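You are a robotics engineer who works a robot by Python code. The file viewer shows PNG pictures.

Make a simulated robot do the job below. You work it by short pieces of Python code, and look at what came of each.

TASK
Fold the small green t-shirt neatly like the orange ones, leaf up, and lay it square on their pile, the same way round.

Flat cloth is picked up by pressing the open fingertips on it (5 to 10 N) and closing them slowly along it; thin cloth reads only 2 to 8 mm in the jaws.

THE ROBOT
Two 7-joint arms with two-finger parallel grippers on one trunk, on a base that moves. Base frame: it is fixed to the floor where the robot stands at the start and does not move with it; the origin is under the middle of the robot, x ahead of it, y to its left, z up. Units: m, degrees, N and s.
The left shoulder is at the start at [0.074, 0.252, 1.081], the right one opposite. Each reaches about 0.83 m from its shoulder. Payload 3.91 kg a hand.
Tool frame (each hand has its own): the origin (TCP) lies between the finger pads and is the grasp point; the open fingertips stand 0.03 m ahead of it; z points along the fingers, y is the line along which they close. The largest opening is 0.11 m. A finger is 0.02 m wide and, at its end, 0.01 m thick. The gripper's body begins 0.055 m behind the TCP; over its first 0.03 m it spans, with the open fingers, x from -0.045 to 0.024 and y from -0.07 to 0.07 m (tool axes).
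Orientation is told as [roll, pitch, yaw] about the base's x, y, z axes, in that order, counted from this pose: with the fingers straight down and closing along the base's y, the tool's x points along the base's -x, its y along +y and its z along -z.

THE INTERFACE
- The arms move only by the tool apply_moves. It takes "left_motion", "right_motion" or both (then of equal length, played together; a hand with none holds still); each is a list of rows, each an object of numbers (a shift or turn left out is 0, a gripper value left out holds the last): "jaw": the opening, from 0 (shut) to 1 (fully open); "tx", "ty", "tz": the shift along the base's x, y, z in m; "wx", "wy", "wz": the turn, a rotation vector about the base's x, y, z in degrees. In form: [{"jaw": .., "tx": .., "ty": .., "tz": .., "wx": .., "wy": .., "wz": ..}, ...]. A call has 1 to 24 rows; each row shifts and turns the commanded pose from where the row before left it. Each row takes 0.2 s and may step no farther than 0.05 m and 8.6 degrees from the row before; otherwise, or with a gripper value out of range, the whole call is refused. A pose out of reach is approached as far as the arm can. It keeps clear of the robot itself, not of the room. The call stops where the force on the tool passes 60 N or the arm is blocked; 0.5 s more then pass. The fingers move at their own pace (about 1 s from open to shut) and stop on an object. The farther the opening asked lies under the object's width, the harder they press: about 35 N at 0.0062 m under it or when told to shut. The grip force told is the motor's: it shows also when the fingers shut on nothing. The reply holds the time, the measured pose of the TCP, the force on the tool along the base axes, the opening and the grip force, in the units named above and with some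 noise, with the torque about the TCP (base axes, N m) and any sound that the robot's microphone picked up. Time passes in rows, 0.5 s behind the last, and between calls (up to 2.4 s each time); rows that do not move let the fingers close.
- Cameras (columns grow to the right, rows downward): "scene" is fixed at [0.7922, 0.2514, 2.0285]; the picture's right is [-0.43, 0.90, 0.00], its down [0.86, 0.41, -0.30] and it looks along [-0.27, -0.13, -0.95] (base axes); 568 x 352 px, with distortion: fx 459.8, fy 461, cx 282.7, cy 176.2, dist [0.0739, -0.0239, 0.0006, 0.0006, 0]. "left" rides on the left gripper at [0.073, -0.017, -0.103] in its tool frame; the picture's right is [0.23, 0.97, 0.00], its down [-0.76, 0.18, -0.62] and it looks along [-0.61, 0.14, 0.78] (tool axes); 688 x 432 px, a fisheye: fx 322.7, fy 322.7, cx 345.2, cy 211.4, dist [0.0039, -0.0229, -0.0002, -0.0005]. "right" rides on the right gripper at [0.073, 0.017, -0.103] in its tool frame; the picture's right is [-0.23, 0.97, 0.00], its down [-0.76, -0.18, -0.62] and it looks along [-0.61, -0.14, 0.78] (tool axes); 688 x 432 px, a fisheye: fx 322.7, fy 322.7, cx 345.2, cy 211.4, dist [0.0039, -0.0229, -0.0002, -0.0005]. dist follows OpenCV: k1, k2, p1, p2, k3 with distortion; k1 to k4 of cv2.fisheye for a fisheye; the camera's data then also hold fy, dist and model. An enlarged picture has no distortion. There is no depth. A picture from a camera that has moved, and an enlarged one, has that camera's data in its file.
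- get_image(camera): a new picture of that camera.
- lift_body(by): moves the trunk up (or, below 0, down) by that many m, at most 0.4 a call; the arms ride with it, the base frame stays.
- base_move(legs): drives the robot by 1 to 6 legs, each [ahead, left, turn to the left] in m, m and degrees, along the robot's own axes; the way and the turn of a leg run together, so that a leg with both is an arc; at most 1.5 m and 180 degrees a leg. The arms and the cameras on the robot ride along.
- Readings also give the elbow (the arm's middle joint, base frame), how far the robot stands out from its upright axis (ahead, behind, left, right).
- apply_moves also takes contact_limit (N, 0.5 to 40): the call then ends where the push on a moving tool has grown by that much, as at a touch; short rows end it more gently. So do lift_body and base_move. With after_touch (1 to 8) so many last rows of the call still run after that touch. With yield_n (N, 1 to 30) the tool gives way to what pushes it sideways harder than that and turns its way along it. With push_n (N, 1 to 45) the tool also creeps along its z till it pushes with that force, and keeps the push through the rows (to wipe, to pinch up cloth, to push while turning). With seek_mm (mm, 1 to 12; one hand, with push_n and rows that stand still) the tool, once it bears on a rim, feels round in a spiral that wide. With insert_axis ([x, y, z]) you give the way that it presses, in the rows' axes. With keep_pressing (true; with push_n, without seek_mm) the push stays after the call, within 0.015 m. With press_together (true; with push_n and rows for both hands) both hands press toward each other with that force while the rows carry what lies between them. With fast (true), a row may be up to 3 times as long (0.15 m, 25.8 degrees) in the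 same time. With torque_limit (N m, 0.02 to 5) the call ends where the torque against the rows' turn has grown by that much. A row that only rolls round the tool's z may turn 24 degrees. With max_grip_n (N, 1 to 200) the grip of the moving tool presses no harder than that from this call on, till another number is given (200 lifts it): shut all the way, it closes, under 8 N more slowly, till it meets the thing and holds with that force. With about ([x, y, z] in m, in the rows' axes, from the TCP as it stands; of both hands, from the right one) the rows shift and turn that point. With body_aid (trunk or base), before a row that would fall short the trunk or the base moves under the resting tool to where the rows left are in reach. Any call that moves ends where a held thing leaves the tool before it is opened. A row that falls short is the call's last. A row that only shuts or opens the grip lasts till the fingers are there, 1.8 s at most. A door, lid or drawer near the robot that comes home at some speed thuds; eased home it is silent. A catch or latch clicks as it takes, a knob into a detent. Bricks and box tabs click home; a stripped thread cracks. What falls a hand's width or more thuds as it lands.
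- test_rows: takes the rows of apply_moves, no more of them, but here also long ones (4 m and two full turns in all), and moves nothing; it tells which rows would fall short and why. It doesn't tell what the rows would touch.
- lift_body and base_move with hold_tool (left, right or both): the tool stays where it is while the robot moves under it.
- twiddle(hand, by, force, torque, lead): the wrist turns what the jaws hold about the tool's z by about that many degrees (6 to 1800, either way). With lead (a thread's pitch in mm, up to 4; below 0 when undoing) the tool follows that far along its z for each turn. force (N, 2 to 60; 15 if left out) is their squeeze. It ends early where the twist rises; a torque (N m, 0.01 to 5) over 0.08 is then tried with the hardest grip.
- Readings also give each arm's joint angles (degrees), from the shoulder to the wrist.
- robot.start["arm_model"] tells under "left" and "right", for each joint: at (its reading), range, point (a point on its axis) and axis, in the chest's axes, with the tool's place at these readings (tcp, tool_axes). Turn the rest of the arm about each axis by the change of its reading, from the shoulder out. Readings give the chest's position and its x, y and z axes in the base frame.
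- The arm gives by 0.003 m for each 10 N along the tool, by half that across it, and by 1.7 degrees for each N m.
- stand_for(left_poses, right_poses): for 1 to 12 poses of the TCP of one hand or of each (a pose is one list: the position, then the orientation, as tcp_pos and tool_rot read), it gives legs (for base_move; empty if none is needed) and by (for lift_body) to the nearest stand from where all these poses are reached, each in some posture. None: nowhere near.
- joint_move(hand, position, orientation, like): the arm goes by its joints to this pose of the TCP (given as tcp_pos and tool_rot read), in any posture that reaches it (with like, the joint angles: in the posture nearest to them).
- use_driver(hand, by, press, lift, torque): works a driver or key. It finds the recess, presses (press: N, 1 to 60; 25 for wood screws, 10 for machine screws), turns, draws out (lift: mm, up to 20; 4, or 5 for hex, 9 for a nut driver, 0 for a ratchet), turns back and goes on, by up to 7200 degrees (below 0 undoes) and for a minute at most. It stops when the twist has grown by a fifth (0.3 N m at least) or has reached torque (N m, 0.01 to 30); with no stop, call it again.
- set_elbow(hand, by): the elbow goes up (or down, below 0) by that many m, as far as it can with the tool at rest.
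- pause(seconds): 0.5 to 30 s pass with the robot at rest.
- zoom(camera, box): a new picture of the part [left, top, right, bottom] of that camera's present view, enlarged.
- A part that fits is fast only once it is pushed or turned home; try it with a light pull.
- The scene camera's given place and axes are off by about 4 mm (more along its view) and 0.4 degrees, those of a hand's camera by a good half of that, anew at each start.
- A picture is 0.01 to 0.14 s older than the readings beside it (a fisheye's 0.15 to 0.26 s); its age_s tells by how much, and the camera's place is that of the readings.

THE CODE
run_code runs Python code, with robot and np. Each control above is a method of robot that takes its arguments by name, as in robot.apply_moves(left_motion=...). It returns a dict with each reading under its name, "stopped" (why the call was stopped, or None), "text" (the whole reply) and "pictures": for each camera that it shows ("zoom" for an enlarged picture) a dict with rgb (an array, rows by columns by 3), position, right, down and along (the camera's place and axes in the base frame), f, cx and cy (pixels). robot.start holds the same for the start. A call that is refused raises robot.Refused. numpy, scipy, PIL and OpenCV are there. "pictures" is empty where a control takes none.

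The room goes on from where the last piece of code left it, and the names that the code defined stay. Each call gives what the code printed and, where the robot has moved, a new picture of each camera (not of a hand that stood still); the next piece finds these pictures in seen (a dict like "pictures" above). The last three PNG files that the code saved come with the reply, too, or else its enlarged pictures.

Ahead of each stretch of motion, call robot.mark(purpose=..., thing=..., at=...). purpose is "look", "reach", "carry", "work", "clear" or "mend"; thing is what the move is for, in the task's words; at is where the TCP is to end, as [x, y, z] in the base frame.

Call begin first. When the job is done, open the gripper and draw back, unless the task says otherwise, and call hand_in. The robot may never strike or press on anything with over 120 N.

Request:
begin()

```text
The code runs in /workdir/runs/start0.
time: 0.0
left_tcp_pos: [0.4203, 0.2513, 1.0099]
left_tool_rot: [0.0, 0.1, -0.3]
left_contact_force: [0.0, 0.0, 0.0]
left_torque: [0.0, 0.0, 0.0]
left_grip_width: 0.1099
left_grip_force: 0.1
left_joint angles: [123.5, 55.4, -70.2, 121.3, 103.1, -107.8, 67.9]
left_elbow: [0.286, 0.51, 1.1001]
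right_tcp_pos: [0.2995, -0.0174, 1.1208]
right_tool_rot: [0.0, 0.4, -0.3]
right_contact_force: [0.0, 0.0, 0.0]
right_torque: [0.0, 0.0, 0.0]
right_grip_width: 0.1099
right_grip_force: 0.1
right_joint angles: [139.2, 11.4, -62.7, 114.0, -59.3, 108.7, -67.4]
right_elbow: [0.3851, -0.292, 1.1972]
trunk travel left (down, up): [-0.344, 0.17]
robot x, y, heading: [0.0016, 0.0036, -0.1]
stands out: [0.47, 0.31, 0.58, 0.36]
chest position: [0.0569, 0.0, 1.0908]
chest axes: [[0.8563, 0.0, -0.5165], [0.0, 1.0, 0.0], [0.5165, 0.0, 0.8563]]
at 0 s; pictures: scene, right, left
```

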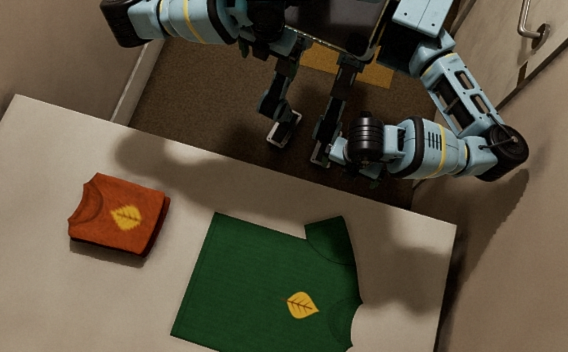

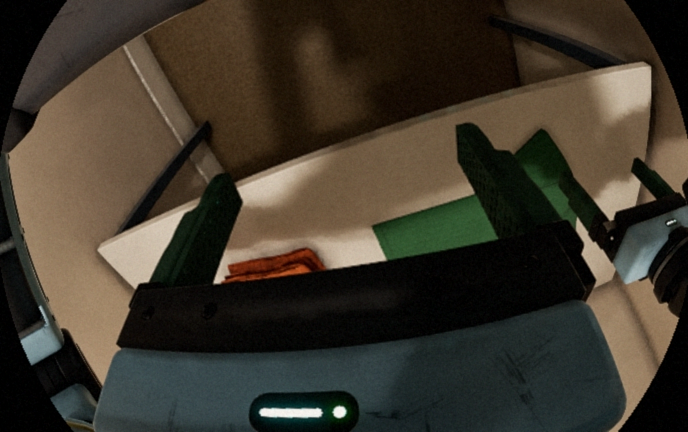

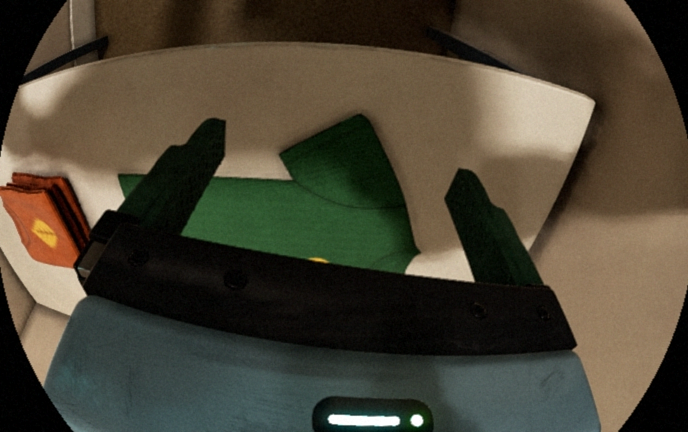

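```python
import json, os
from PIL import Image
print(robot.start.keys())
for k,v in robot.start['pictures'].items():
    print(k,{a:(b if a!='rgb' else b.shape) for a,b in v.items()})
print(json.dumps(robot.start['arm_model'],default=str))
z1=robot.zoom(camera='scene',box=[50,160,190,280])
z2=robot.zoom(camera='scene',box=[160,190,400,352])
for z in (z1,z2):
    print(z['text'])
    print({a:(b if a!='rgb' else b.shape) for a,b in z['pictures']['zoom'].items()})
```

```text
dict_keys(['stopped', 'text', 'time', 'left_tcp_pos', 'left_tool_rot', 'left_contact_force', 'left_torque', 'left_grip_width', 'left_grip_force', 'left_joint angles', 'left_elbow', 'right_tcp_pos', 'right_tool_rot', 'right_contact_force', 'right_torque', 'right_grip_width', 'right_grip_force', 'right_joint angles', 'right_elbow', 'trunk travel left (down, up)', 'robot x, y, heading', 'stands out', 'chest position', 'chest axes', 'pictures', 'arm_model'])
scene {'position': array([0.7922, 0.2514, 2.0285]), 'right': array([-0.434 ,  0.9009,  0.    ]), 'down': array([ 0.86  ,  0.4143, -0.2979]), 'along': array([-0.2684, -0.1293, -0.9546]), 'f': 459.8, 'cx': 282.7, 'cy': 176.2, 'fy': 461.0, 'dist': array([ 0.0739, -0.0239,  0.0006,  0.0006,  0.    ]), 'model': 'radial', 'age_s': 0.021, 'rgb': (352, 568, 3)}
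right {'position': array([2.2720e-01, 2.0000e-04, 1.2245e+00]), 'right': array([2.326e-01, 9.725e-01, 2.000e-04]), 'down': array([ 0.7648, -0.183 ,  0.6178]), 'along': array([ 0.6009, -0.1435, -0.7863]), 'f': 322.7, 'cx': 345.2, 'cy': 211.4, 'fy': 322.7, 'dist': array([ 0.0039, -0.0229, -0.0002, -0.0005]), 'model': 'fisheye', 'age_s': 0.18, 'rgb': (432, 688, 3)}
left {'position': array([0.3475, 0.2352, 1.1126]), 'right': array([-0.2212,  0.9752,  0.0021]), 'down': array([0.7638, 0.172 , 0.6222]), 'along': array([ 0.6065,  0.1393, -0.7828]), 'f': 322.7, 'cx': 345.2, 'cy': 211.4, 'fy': 322.7, 'dist': array([ 0.0039, -0.0229, -0.0002, -0.0005]), 'model': 'fisheye', 'age_s': 0.186, 'rgb': (432, 688, 3)}
{"left": {"at": [123.55, 55.43, -70.2, 121.33, 103.07, -107.83, 67.89], "range": [[-66.0, 170.0], [-23.0, 147.0], [-147.0, 147.0], [2.0, 144.0], [-164.0, 164.0], [-115.0, 115.0], [-172.0, 172.0]], "point": [[0.02, 0.182, 0.0], [0.02, 0.252, 0.0], [0.0672, 0.3342, 0.0313], [0.1911, 0.51, 0.1257], [0.2247, 0.4359, 0.1884], [0.2552, 0.2512, 0.2812], [0.2835, 0.2512, 0.234]], "axis": [[0.0, -1.0, 0.0], [-0.5526, 0.0, 0.8334], [-0.4729, -0.8234, -0.3136], [0.7525, -0.1923, -0.63], [-0.1457, 0.8842, -0.4439], [-0.7959, -0.3712, -0.4783], [-0.5148, -0.0008, 0.8573]], "slides": [false, false, false, false, false, false, false], "tcp": [0.353, 0.2513, 0.1183], "tool_axes": [[-0.8573, 0.0055, -0.5148], [0.0043, 1.0, 0.0035], [0.5148, 0.0008, -0.8573]]}, "right": {"at": [139.22, 11.42, -62.68, 114.04, -59.25, 108.73, -67.43], "range": [[-66.0, 170.0], [-23.0, 147.0], [-147.0, 147.0], [2.0, 144.0], [-164.0, 164.0], [-115.0, 115.0], [-172.0, 172.0]], "point": [[0.02, -0.182, 0.0], [0.02, -0.252, 0.0], [0.0839, -0.2718, 0.0741], [0.2261, -0.2918, 0.26], [0.1942, -0.2005, 0.2948], [0.0954,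 -0.0175, 0.3142], [0.1235, -0.0174, 0.2669]], "axis": [[0.0, -1.0, 0.0], [0.7573, 0.0, -0.6531], [0.6402, -0.198, 0.7423], [-0.7322, -0.4499, 0.5114], [-0.4732, 0.876, 0.0931], [-0.7954, -0.3795, -0.4727], [0.5107, 0.0006, -0.8598]], "slides": [false, false, false, false, false, false, false], "tcp": [0.1924, -0.0173, 0.1509], "tool_axes": [[-0.8598, 0.0048, -0.5107], [0.0038, 1.0, 0.003], [0.5107, 0.0006, -0.8598]]}}
2.95 times; it has an f, cx and cy of its own
{'position': array([0.7922, 0.2514, 2.0285]), 'right': array([-0.434 ,  0.9009,  0.    ]), 'down': array([ 0.86  ,  0.4143, -0.2979]), 'along': array([-0.2684, -0.1293, -0.9546]), 'f': 1356.4, 'cx': 757.7, 'cy': 47.5, 'age_s': 0.021, 'rgb': (351, 568, 3)}
2.20 times; it has an f, cx and cy of its own
{'position': array([0.7922, 0.2514, 2.0285]), 'right': array([-0.434 ,  0.9009,  0.    ]), 'down': array([ 0.86  ,  0.4143, -0.2979]), 'along': array([-0.2684, -0.1293, -0.9546]), 'f': 1010.0, 'cx': 289.9, 'cy': -30.2, 'age_s': 0.021, 'rgb': (351, 568, 3)}
at 0 s; pictures: 002_zoom.png, 003_zoom.png
```

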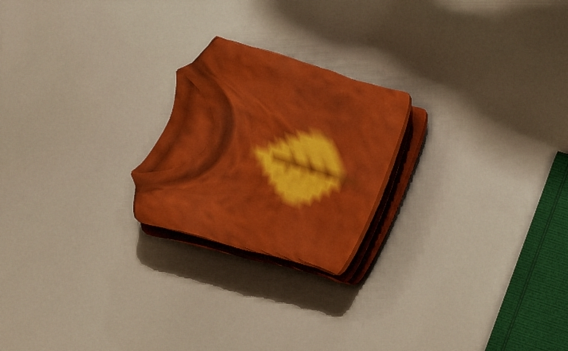

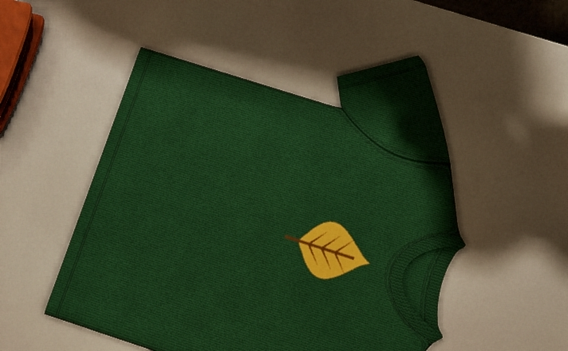

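```python
import cv2
def ray(c,u,v):
    fx=c['f']; fy=c.get('fy',fx)
    K=np.array([[fx,0,c['cx']],[0,fy,c['cy']],[0,0,1.]])
    p=np.array([[[u,v]]],float)
    m=c.get('model')
    if m=='fisheye': q=cv2.fisheye.undistortPoints(p,K,np.array(c['dist'],float))[0,0]
    elif m=='radial': q=cv2.undistortPoints(p,K,np.array(c['dist'],float))[0,0]
    else: q=np.array([(u-c['cx'])/fx,(v-c['cy'])/fy])
    d=q[0]*np.array(c['right'])+q[1]*np.array(c['down'])+np.array(c['along'])
    return np.array(c['position'],float),d/np.linalg.norm(d)
def onz(c,u,v,z):
    o,d=ray(c,u,v); return o+d*(z-o[2])/d[2]
def proj(c,P):
    P=np.atleast_2d(np.array(P,float))-np.array(c['position'])
    X=np.stack([P@np.array(c['right']),P@np.array(c['down']),P@np.array(c['along'])],-1)
    fx=c['f']; fy=c.get('fy',fx); m=c.get('model')
    if m=='fisheye':
        r=np.hypot(X[:,0],X[:,1])+1e-12; th=np.arctan2(r,X[:,2]); k=c['dist']
        td=th*(1+k[0]*th**2+k[1]*th**4+k[2]*th**6+k[3]*th**8)
        x=X[:,0]/r*td; y=X[:,1]/r*td
    else:
        x=X[:,0]/X[:,2]; y=X[:,1]/X[:,2]
        if m=='radial':
            k1,k2,p1,p2,k3=c['dist']; r2=x*x+y*y; s=1+k1*r2+k2*r2**2+k3*r2**3
            x,y=x*s+2*p1*x*y+p2*(r2+2*x*x), y*s+p1*(r2+2*y*y)+2*p2*x*y
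    return np.stack([fx*x+c['cx'],fy*y+c['cy']],-1)
def tri(*obs):
    A=np.zeros((3,3));b=np.zeros(3);R=[]
    for c,u,v in obs:
        o,d=ray(c,u,v);M=np.eye(3)-np.outer(d,d);A+=M;b+=M@o;R.append((o,M))
    p=np.linalg.solve(A,b)
    return p,[round(float(np.linalg.norm(M@(p-o))),4) for o,M in R]
def save(img,name,s=1):
    im=Image.fromarray(np.asarray(img).astype(np.uint8))
    if s!=1: im=im.resize((int(im.width*s),int(im.height*s)),Image.BICUBIC)
    im.save(name)
def gam(img,g=0.6): return (255*(np.asarray(img)/255.)**g).astype(np.uint8)
S0=robot.start['pictures']
np.set_printoptions(precision=4,suppress=True)
save(gam(S0['scene']['rgb']),'s.png',2.5);save(gam(S0['left']['rgb']),'l.png',2);save(gam(S0['right']['rgb']),'r.png',2)
```

```text
at 0 s; pictures: s.png, l.png, r.png
```

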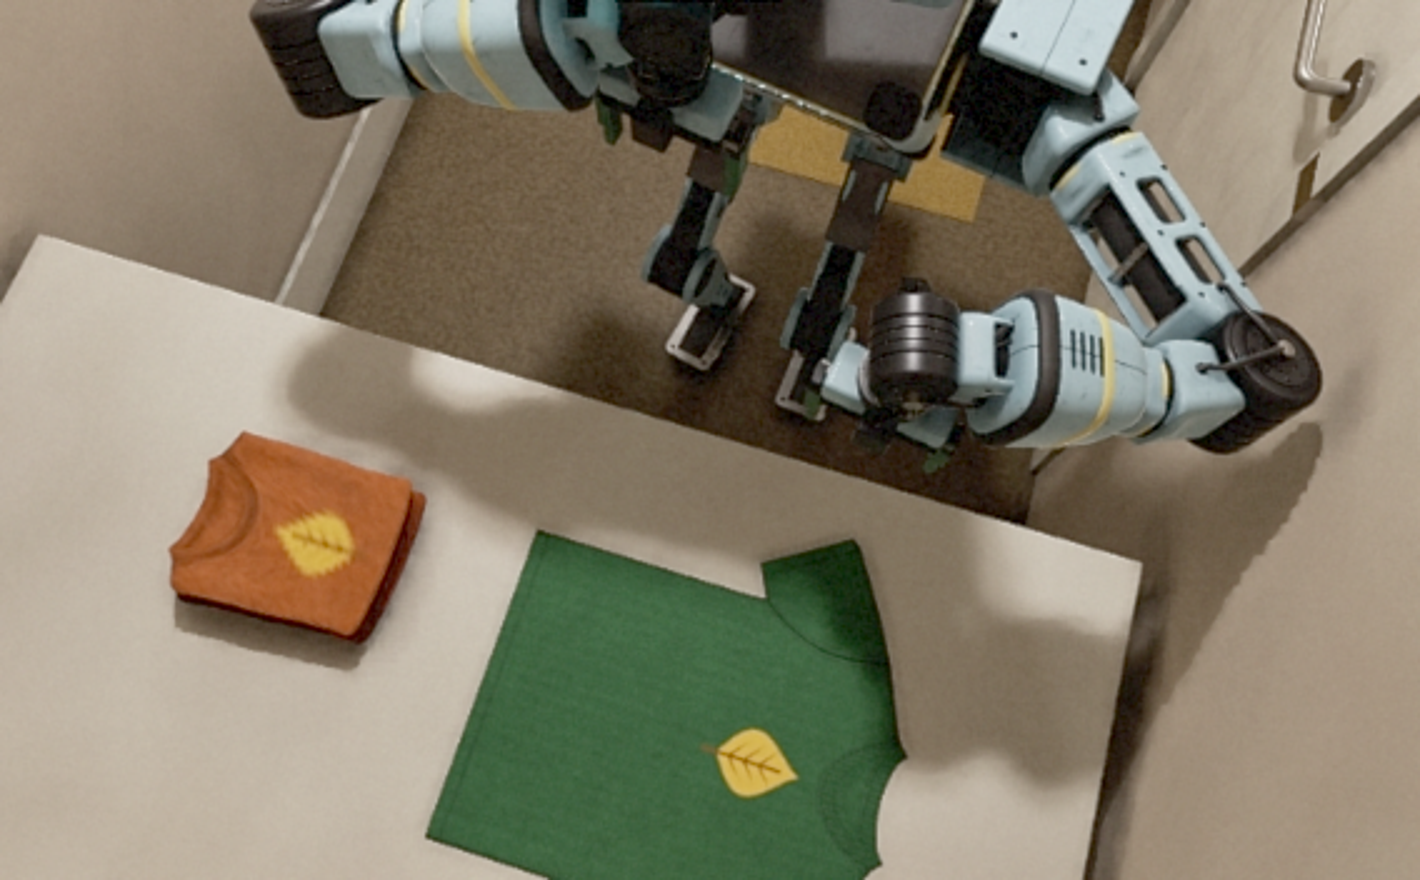

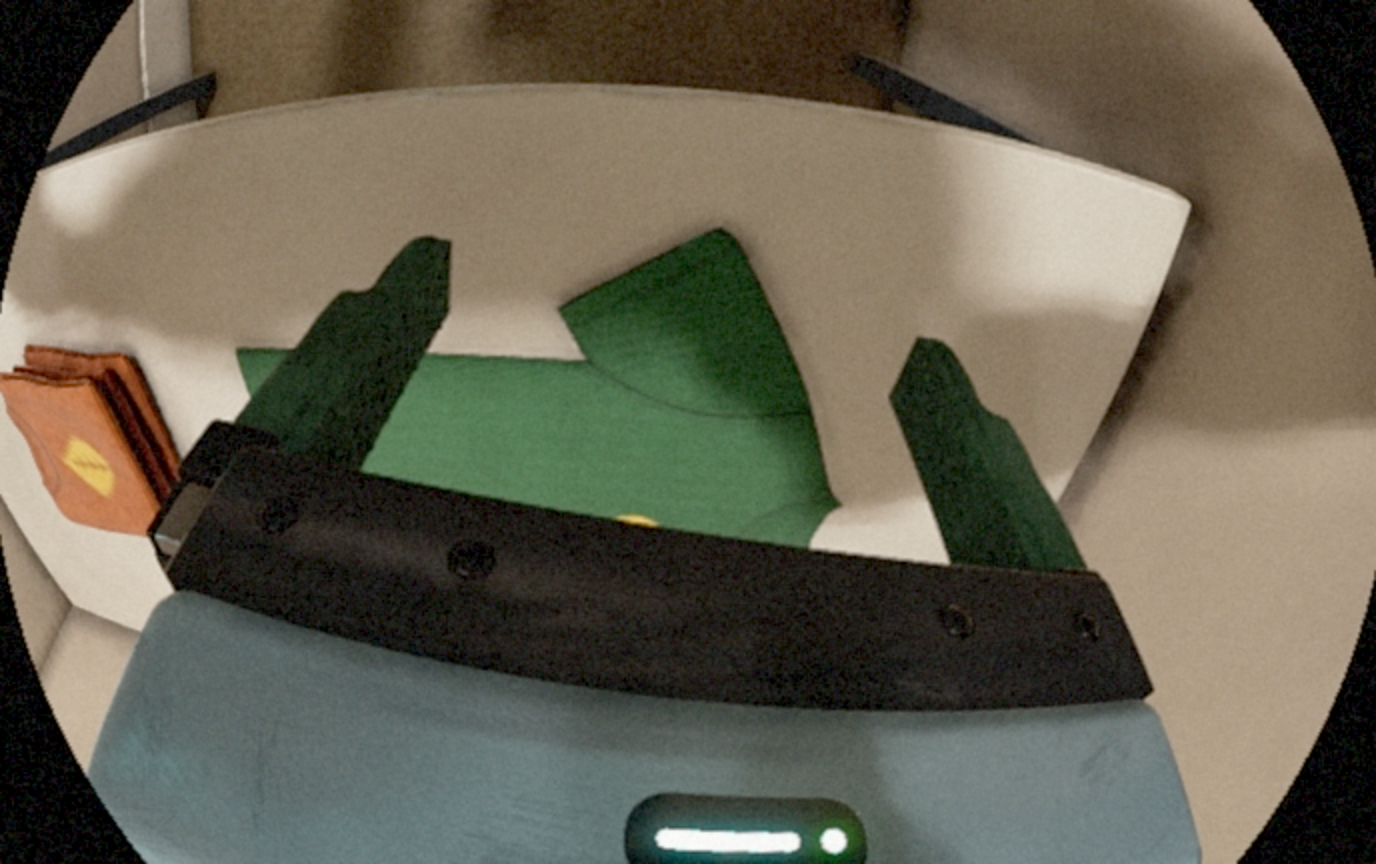

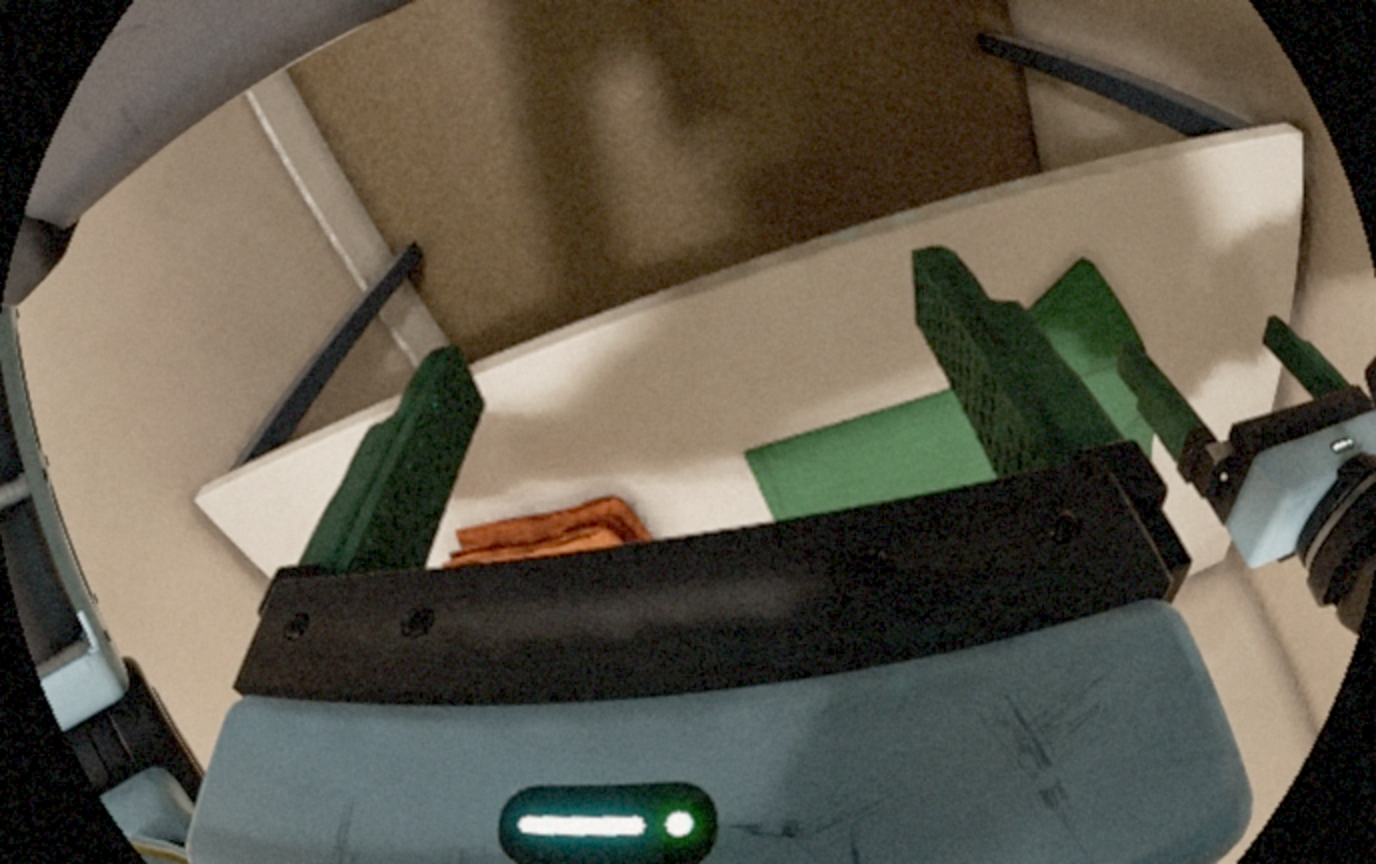

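```python
sc,lc,rc=S0['scene'],S0['left'],S0['right']
def P(c,u,v,s): return (c,(u+.5)/s-.5,(v+.5)/s-.5)
pts={
'hem near':[P(sc,539,531,2.5),P(lc,236,349,2),P(rc,745,452,2)],
'sleeve low':[P(sc,762,563,2.5),P(lc,558,308,2)],
'sleeve top':[P(sc,856,540,2.5),P(lc,722,227,2),P(rc,1085,257,2)],
'armpit':[P(sc,766,598,2.5),P(lc,586,359,2)],
'neck near':[P(sc,906,757,2.5),P(lc,840,505,2)],
'table L':[P(sc,1142,564,2.5),P(lc,1190,205,2),P(rc,1302,133,2)],
'table R':[P(sc,40,236,2.5),P(rc,196,499,2)],
'pile top near-left':[P(sc,410,480,2.5),P(lc,92,380,2),P(rc,606,531,2)],
'pile bottom near-left':[P(sc,425,495,2.5),P(lc,128,355,2),P(rc,618,498,2)],
'pile top near-right':[P(sc,245,433,2.5),P(lc,0,376,2)],
}
for k,o in pts.items(): print(k,*tri(*o))
```

```text
hem near [ 0.6142 -0.0423  0.7762] [0.0012, 0.0019, 0.0012]
sleeve low [0.5404 0.1976 0.7754] [0.0007, 0.0007]
sleeve top [0.4713 0.2807 0.778 ] [0.0012, 0.002, 0.0014]
armpit [0.5734 0.2184 0.7749] [0.0014, 0.0014]
neck near [0.6596 0.4198 0.7779] [0.0024, 0.0024]
table L [0.3587 0.5705 0.7797] [0.0028, 0.0039, 0.0011]
table R [ 0.5518 -0.7486  0.7625] [0.0007, 0.0007]
pile top near-left [ 0.6329 -0.1794  0.8265] [0.0022, 0.0025, 0.003]
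pile bottom near-left [ 0.6356 -0.1713  0.7834] [0.0022, 0.0015, 0.0019]
pile top near-right [ 0.662  -0.3716  0.8226] [0.0018, 0.0018]
at 0 s; pictures: none, as the robot has not moved
```

```python
from PIL import ImageDraw
ZT=0.775
def top(c,z=ZT,xr=(0.3,1.15),yr=(-0.55,0.65),res=0.001,g=0.6,grid=0.05,name=None,marks=()):
    # picture: up = +x, left = +y (as the robot sees it)
    xs=np.arange(xr[1],xr[0],-res); ys=np.arange(yr[1],yr[0],-res)
    X,Y=np.meshgrid(xs,ys,indexing='ij')
    Pn=np.stack([X.ravel(),Y.ravel(),np.full(X.size,z)],-1)
    uv=proj(c,Pn).astype(np.float32).reshape(X.shape+(2,))
    im=cv2.remap(np.ascontiguousarray(c['rgb']),uv[...,0],uv[...,1],cv2.INTER_CUBIC)
    raw=im.copy()
    im=Image.fromarray(gam(im,g)); d=ImageDraw.Draw(im,'RGBA')
    if grid:
        for x in np.arange(np.ceil(xr[0]/grid)*grid,xr[1],grid):
            r=(xr[1]-x)/res; d.line([(0,r),(im.width,r)],fill=(255,255,255,60)); d.text((2,r-10),f'{x:.2f}',fill=(0,0,255,255))
        for y in np.arange(np.ceil(yr[0]/grid)*grid,yr[1],grid):
            r=(yr[1]-y)/res; d.line([(r,0),(r,im.height)],fill=(255,255,255,60)); d.text((r+2,2),f'{y:.2f}',fill=(0,0,255,255))
    for m in marks:
        u=(yr[1]-m[1])/res; v=(xr[1]-m[0])/res; d.ellipse([u-3,v-3,u+3,v+3],outline=(255,0,0,255))
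    if name: im.save(name)
    return raw
top(sc,name='t1.png')
zp=robot.zoom(camera='scene',box=[62,165,178,265])['pictures']['zoom']
top(zp,z=0.825,xr=(0.58,0.9),yr=(-0.45,-0.1),res=0.0004,name='t2.png',grid=0.02)
top(lc,name='t3.png')
```

```text
at 0 s; pictures: t1.png, t2.png, t3.png
```

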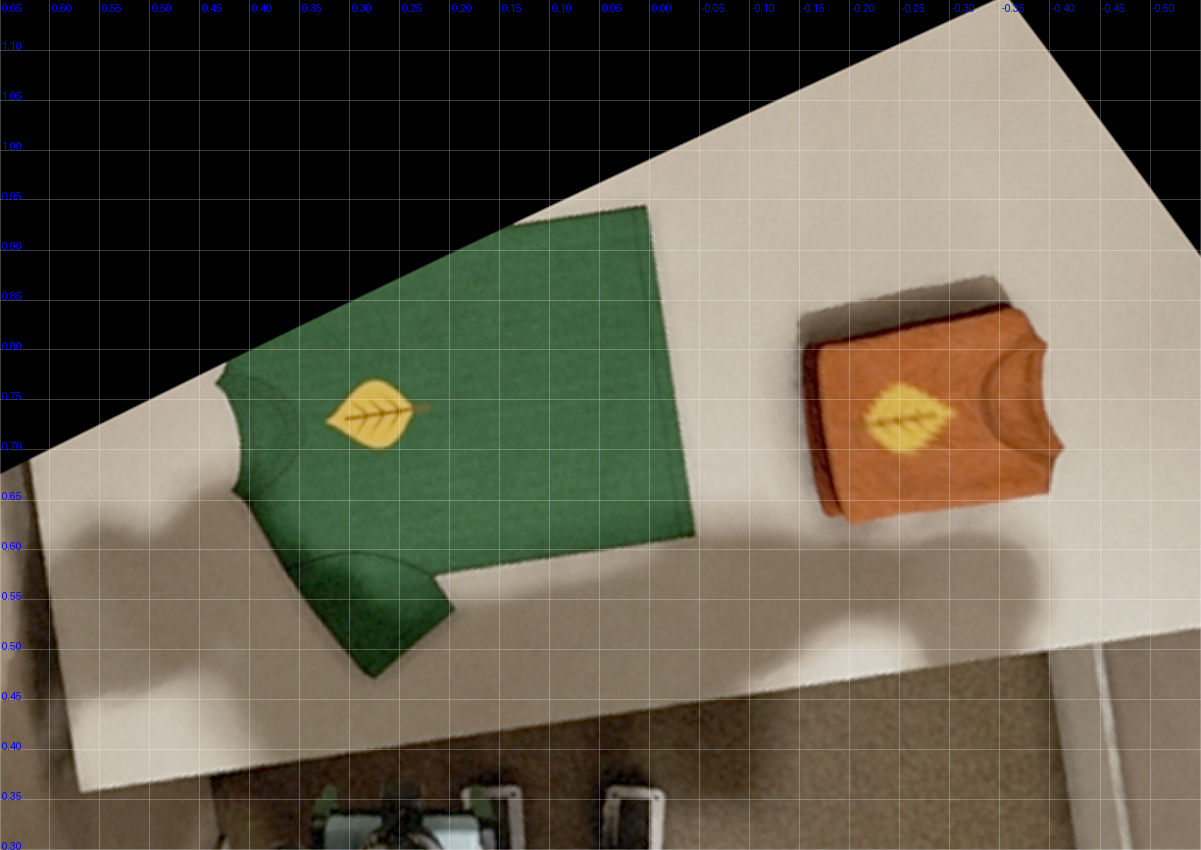

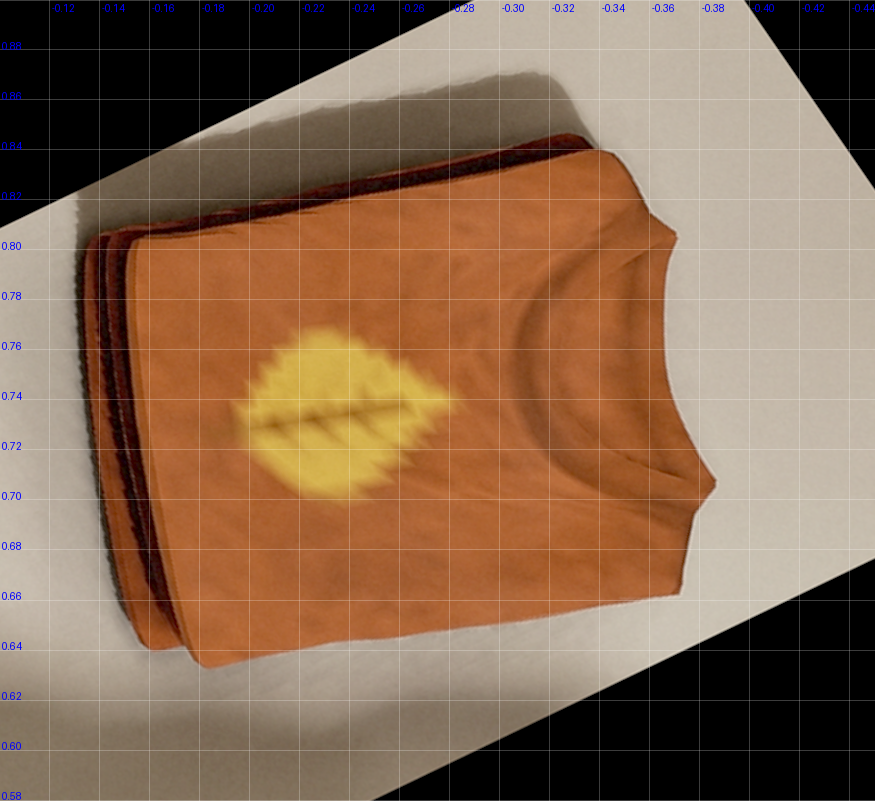

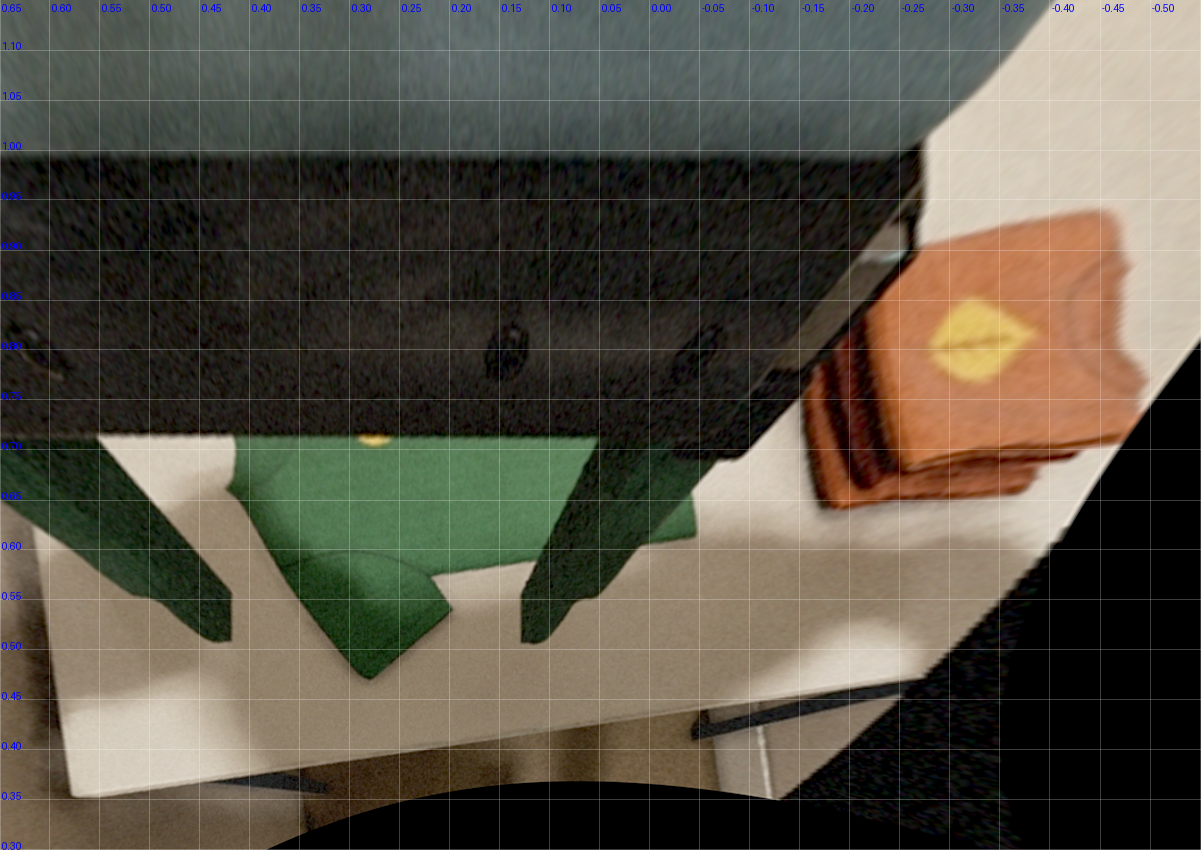

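```python
a=robot.zoom(camera='left',box=[0,165,115,275])['pictures']['zoom']
b=robot.zoom(camera='right',box=[215,235,335,295])['pictures']['zoom']
save(gam(a['rgb']),'a.png',2);save(gam(b['rgb']),'b.png',2);save(gam(zp['rgb'],0.5),'c.png',2)
```

```text
at 0 s; pictures: a.png, b.png, c.png
```

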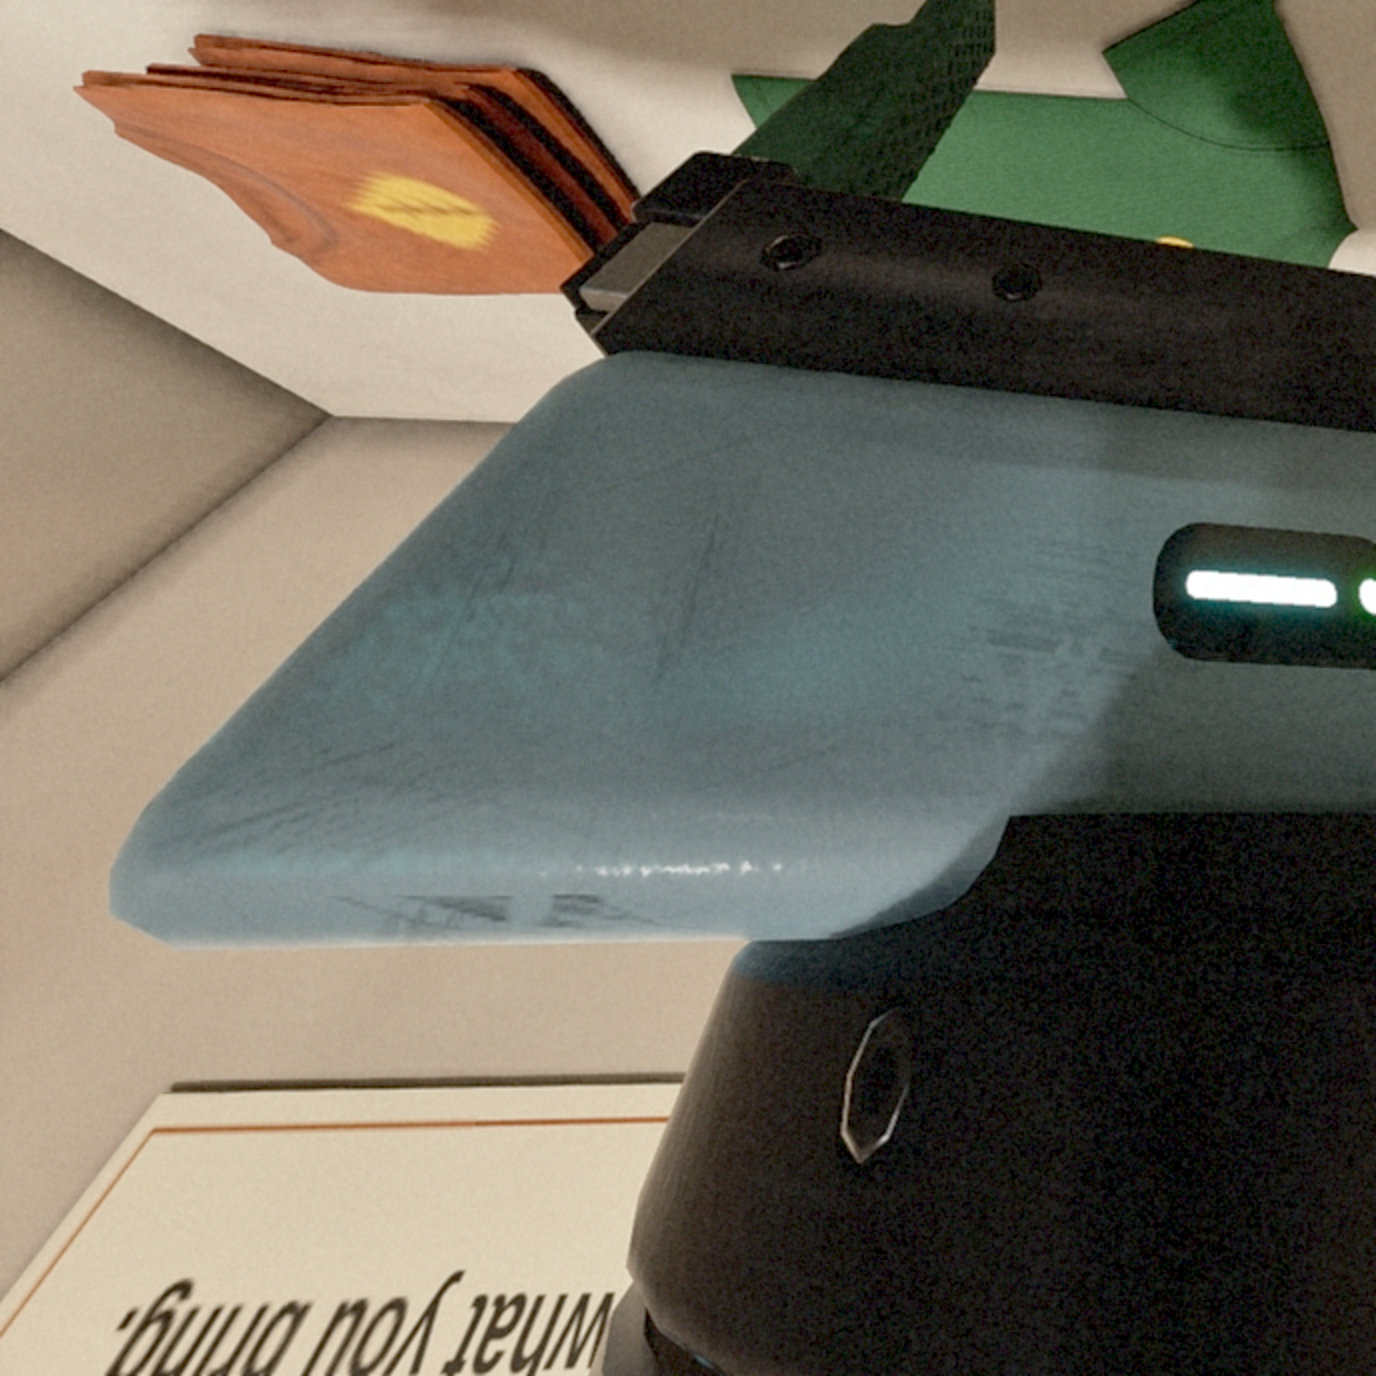

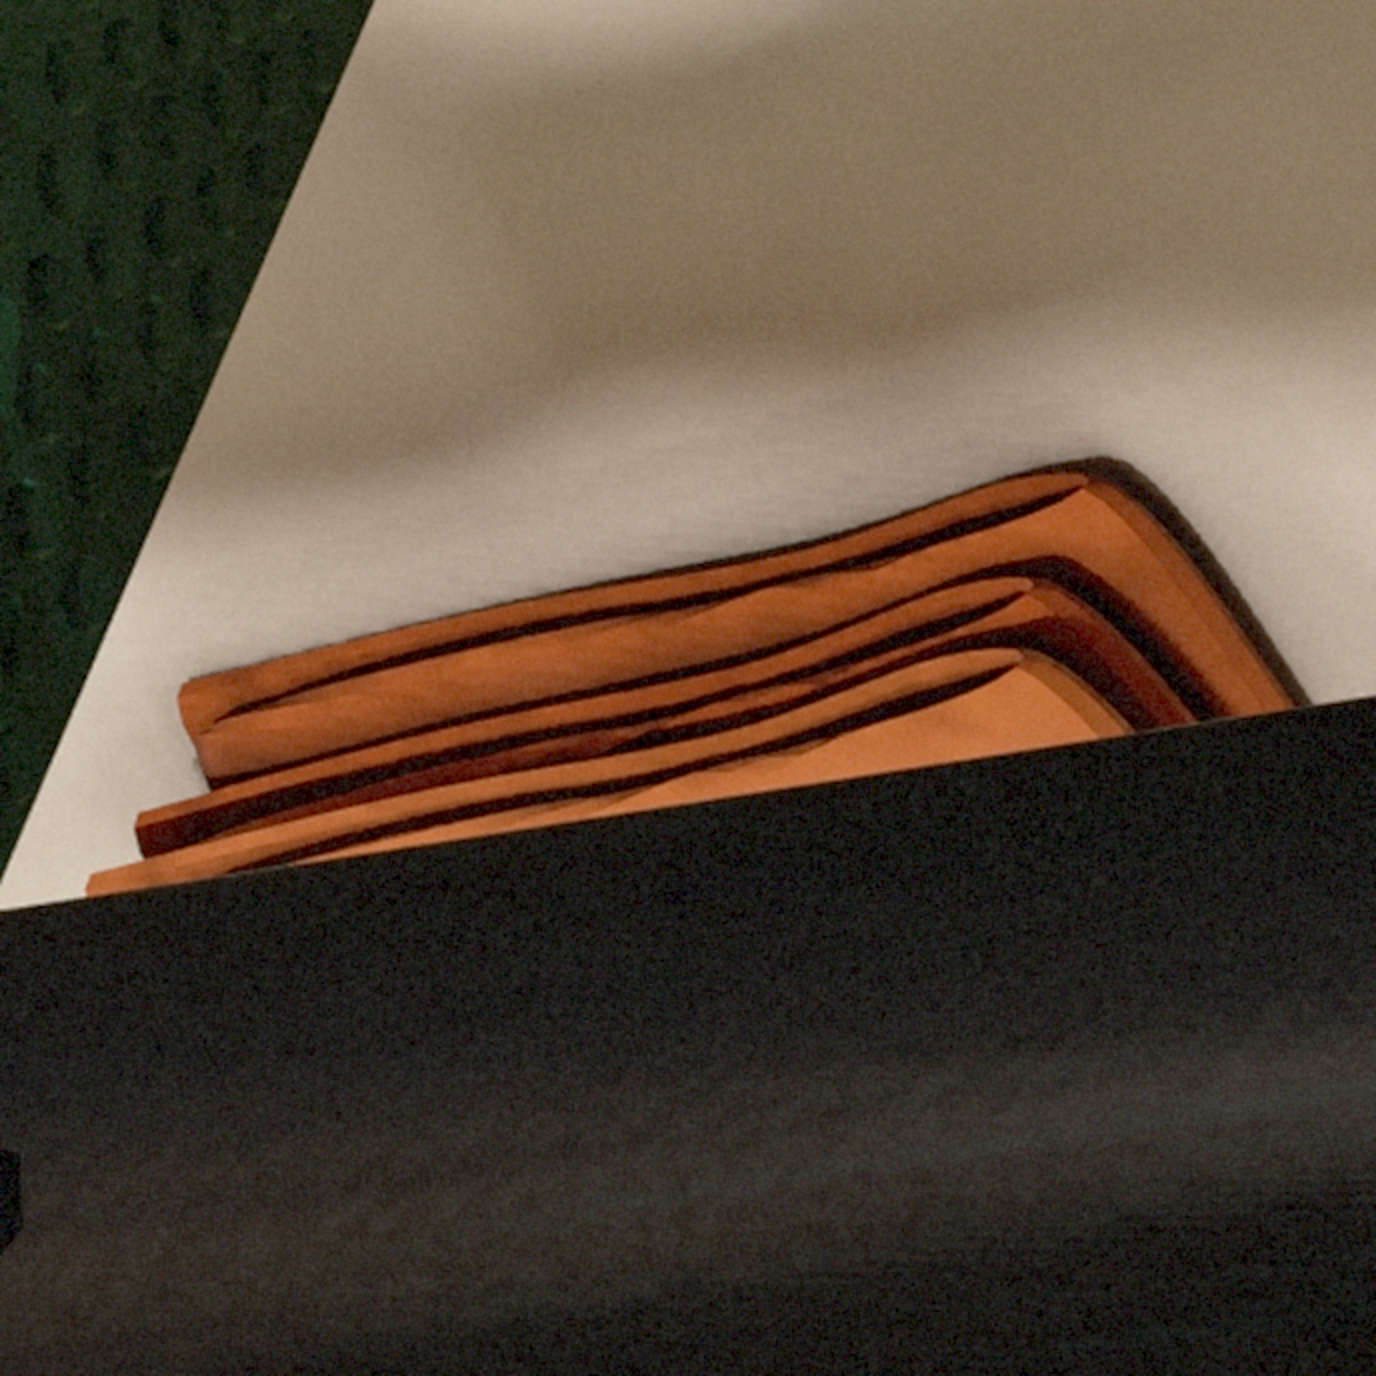

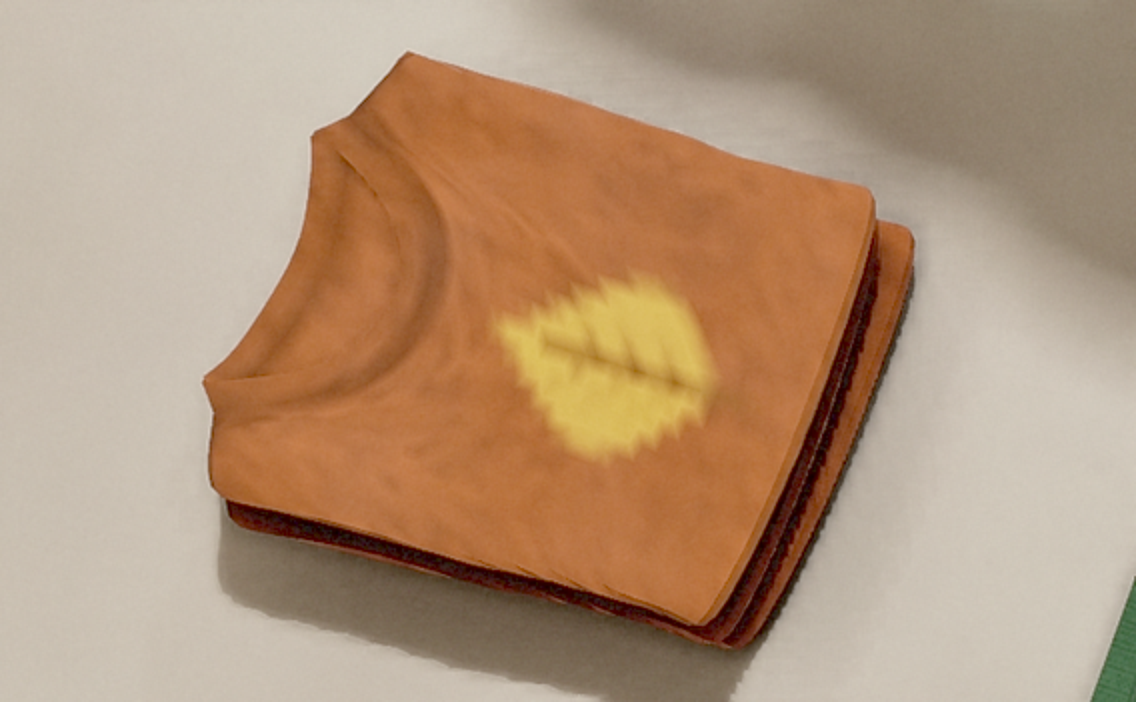

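```python
A=np.radians(8.3); U=np.array([np.cos(A),np.sin(A),0]); V=np.array([-np.sin(A),np.cos(A),0]); Z=np.array([0,0,1.])
def uv(p): p=np.asarray(p,float); return np.array([p@U,p@V,p[2]])
def W(u,v,z): return u*U+v*V+z*Z
for n,o in {'s1':P(sc,1028,522,2.5),'s2':P(sc,1034,460,2.5),'s3':P(sc,1088,280,2.5),'l1':P(lc,908,5,2),'l2':P(lc,903,70,2),'r1':P(rc,1012,5,2),'r2':P(rc,1040,168,2),'right skirting':P(sc,322,315,2.5),'rs2':P(sc,412,105,2.5)}.items():
    print(n,uv(onz(*o,0.0)))
print('table far corner',uv(onz(*P(a,331,416,2),ZT)),uv(onz(*P(a,515,422,2),ZT)),uv(onz(*P(a,0,232,2),ZT)))
for k,o in pts.items(): print(k,uv(tri(*o)[0]))
print('elbow',uv(robot.start['left_elbow']))
print('feet',uv(onz(*P(sc,708,368,2.5),0.02)),uv(onz(*P(sc,822,418,2.5),0.02)))
zc=robot.zoom(camera='scene',box=[300,270,395,352])['pictures']['zoom']
ze=robot.zoom(camera='scene',box=[400,40,568,240])['pictures']['zoom']
zb=robot.zoom(camera='scene',box=[220,0,420,190])['pictures']['zoom']
save(gam(zc['rgb'],0.5),'a.png',2);save(gam(ze['rgb']),'b.png',2);save(gam(zb['rgb'],0.5),'c.png',2)
```

```text
s1 [0.1883 0.54   0.    ]
s2 [0.0715 0.525  0.    ]
s3 [-0.3099  0.5431  0.    ]
l1 [0.3459 0.5445 0.    ]
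l2 [0.4647 0.5544 0.    ]
r1 [0.4036 0.5553 0.    ]
r2 [0.7582 0.5415 0.    ]
right skirting [ 0.1962 -0.8284  0.    ]
rs2 [-0.2805 -0.8344  0.    ]
table far corner [ 1.1196 -0.8161  0.775 ] [ 1.1189 -0.6099  0.775 ] [ 0.8069 -0.8163  0.775 ]
hem near [ 0.6017 -0.1305  0.7762]
sleeve low [0.5632 0.1175 0.7754]
sleeve top [0.5068 0.2097 0.778 ]
armpit [0.5989 0.1334 0.7749]
neck near [0.7133 0.3202 0.7779]
table L [0.4373 0.5128 0.7797]
table R [ 0.4379 -0.8204  0.7625]
pile top near-left [ 0.6003 -0.2689  0.8265]
pile bottom near-left [ 0.6042 -0.2613  0.7834]
pile top near-right [ 0.6014 -0.4633  0.8226]
elbow [0.3566 0.4634 1.1001]
feet [ 0.0855 -0.0952  0.02  ] [0.1164 0.1344 0.02  ]
at 0 s; pictures: a.png, b.png, c.png
```

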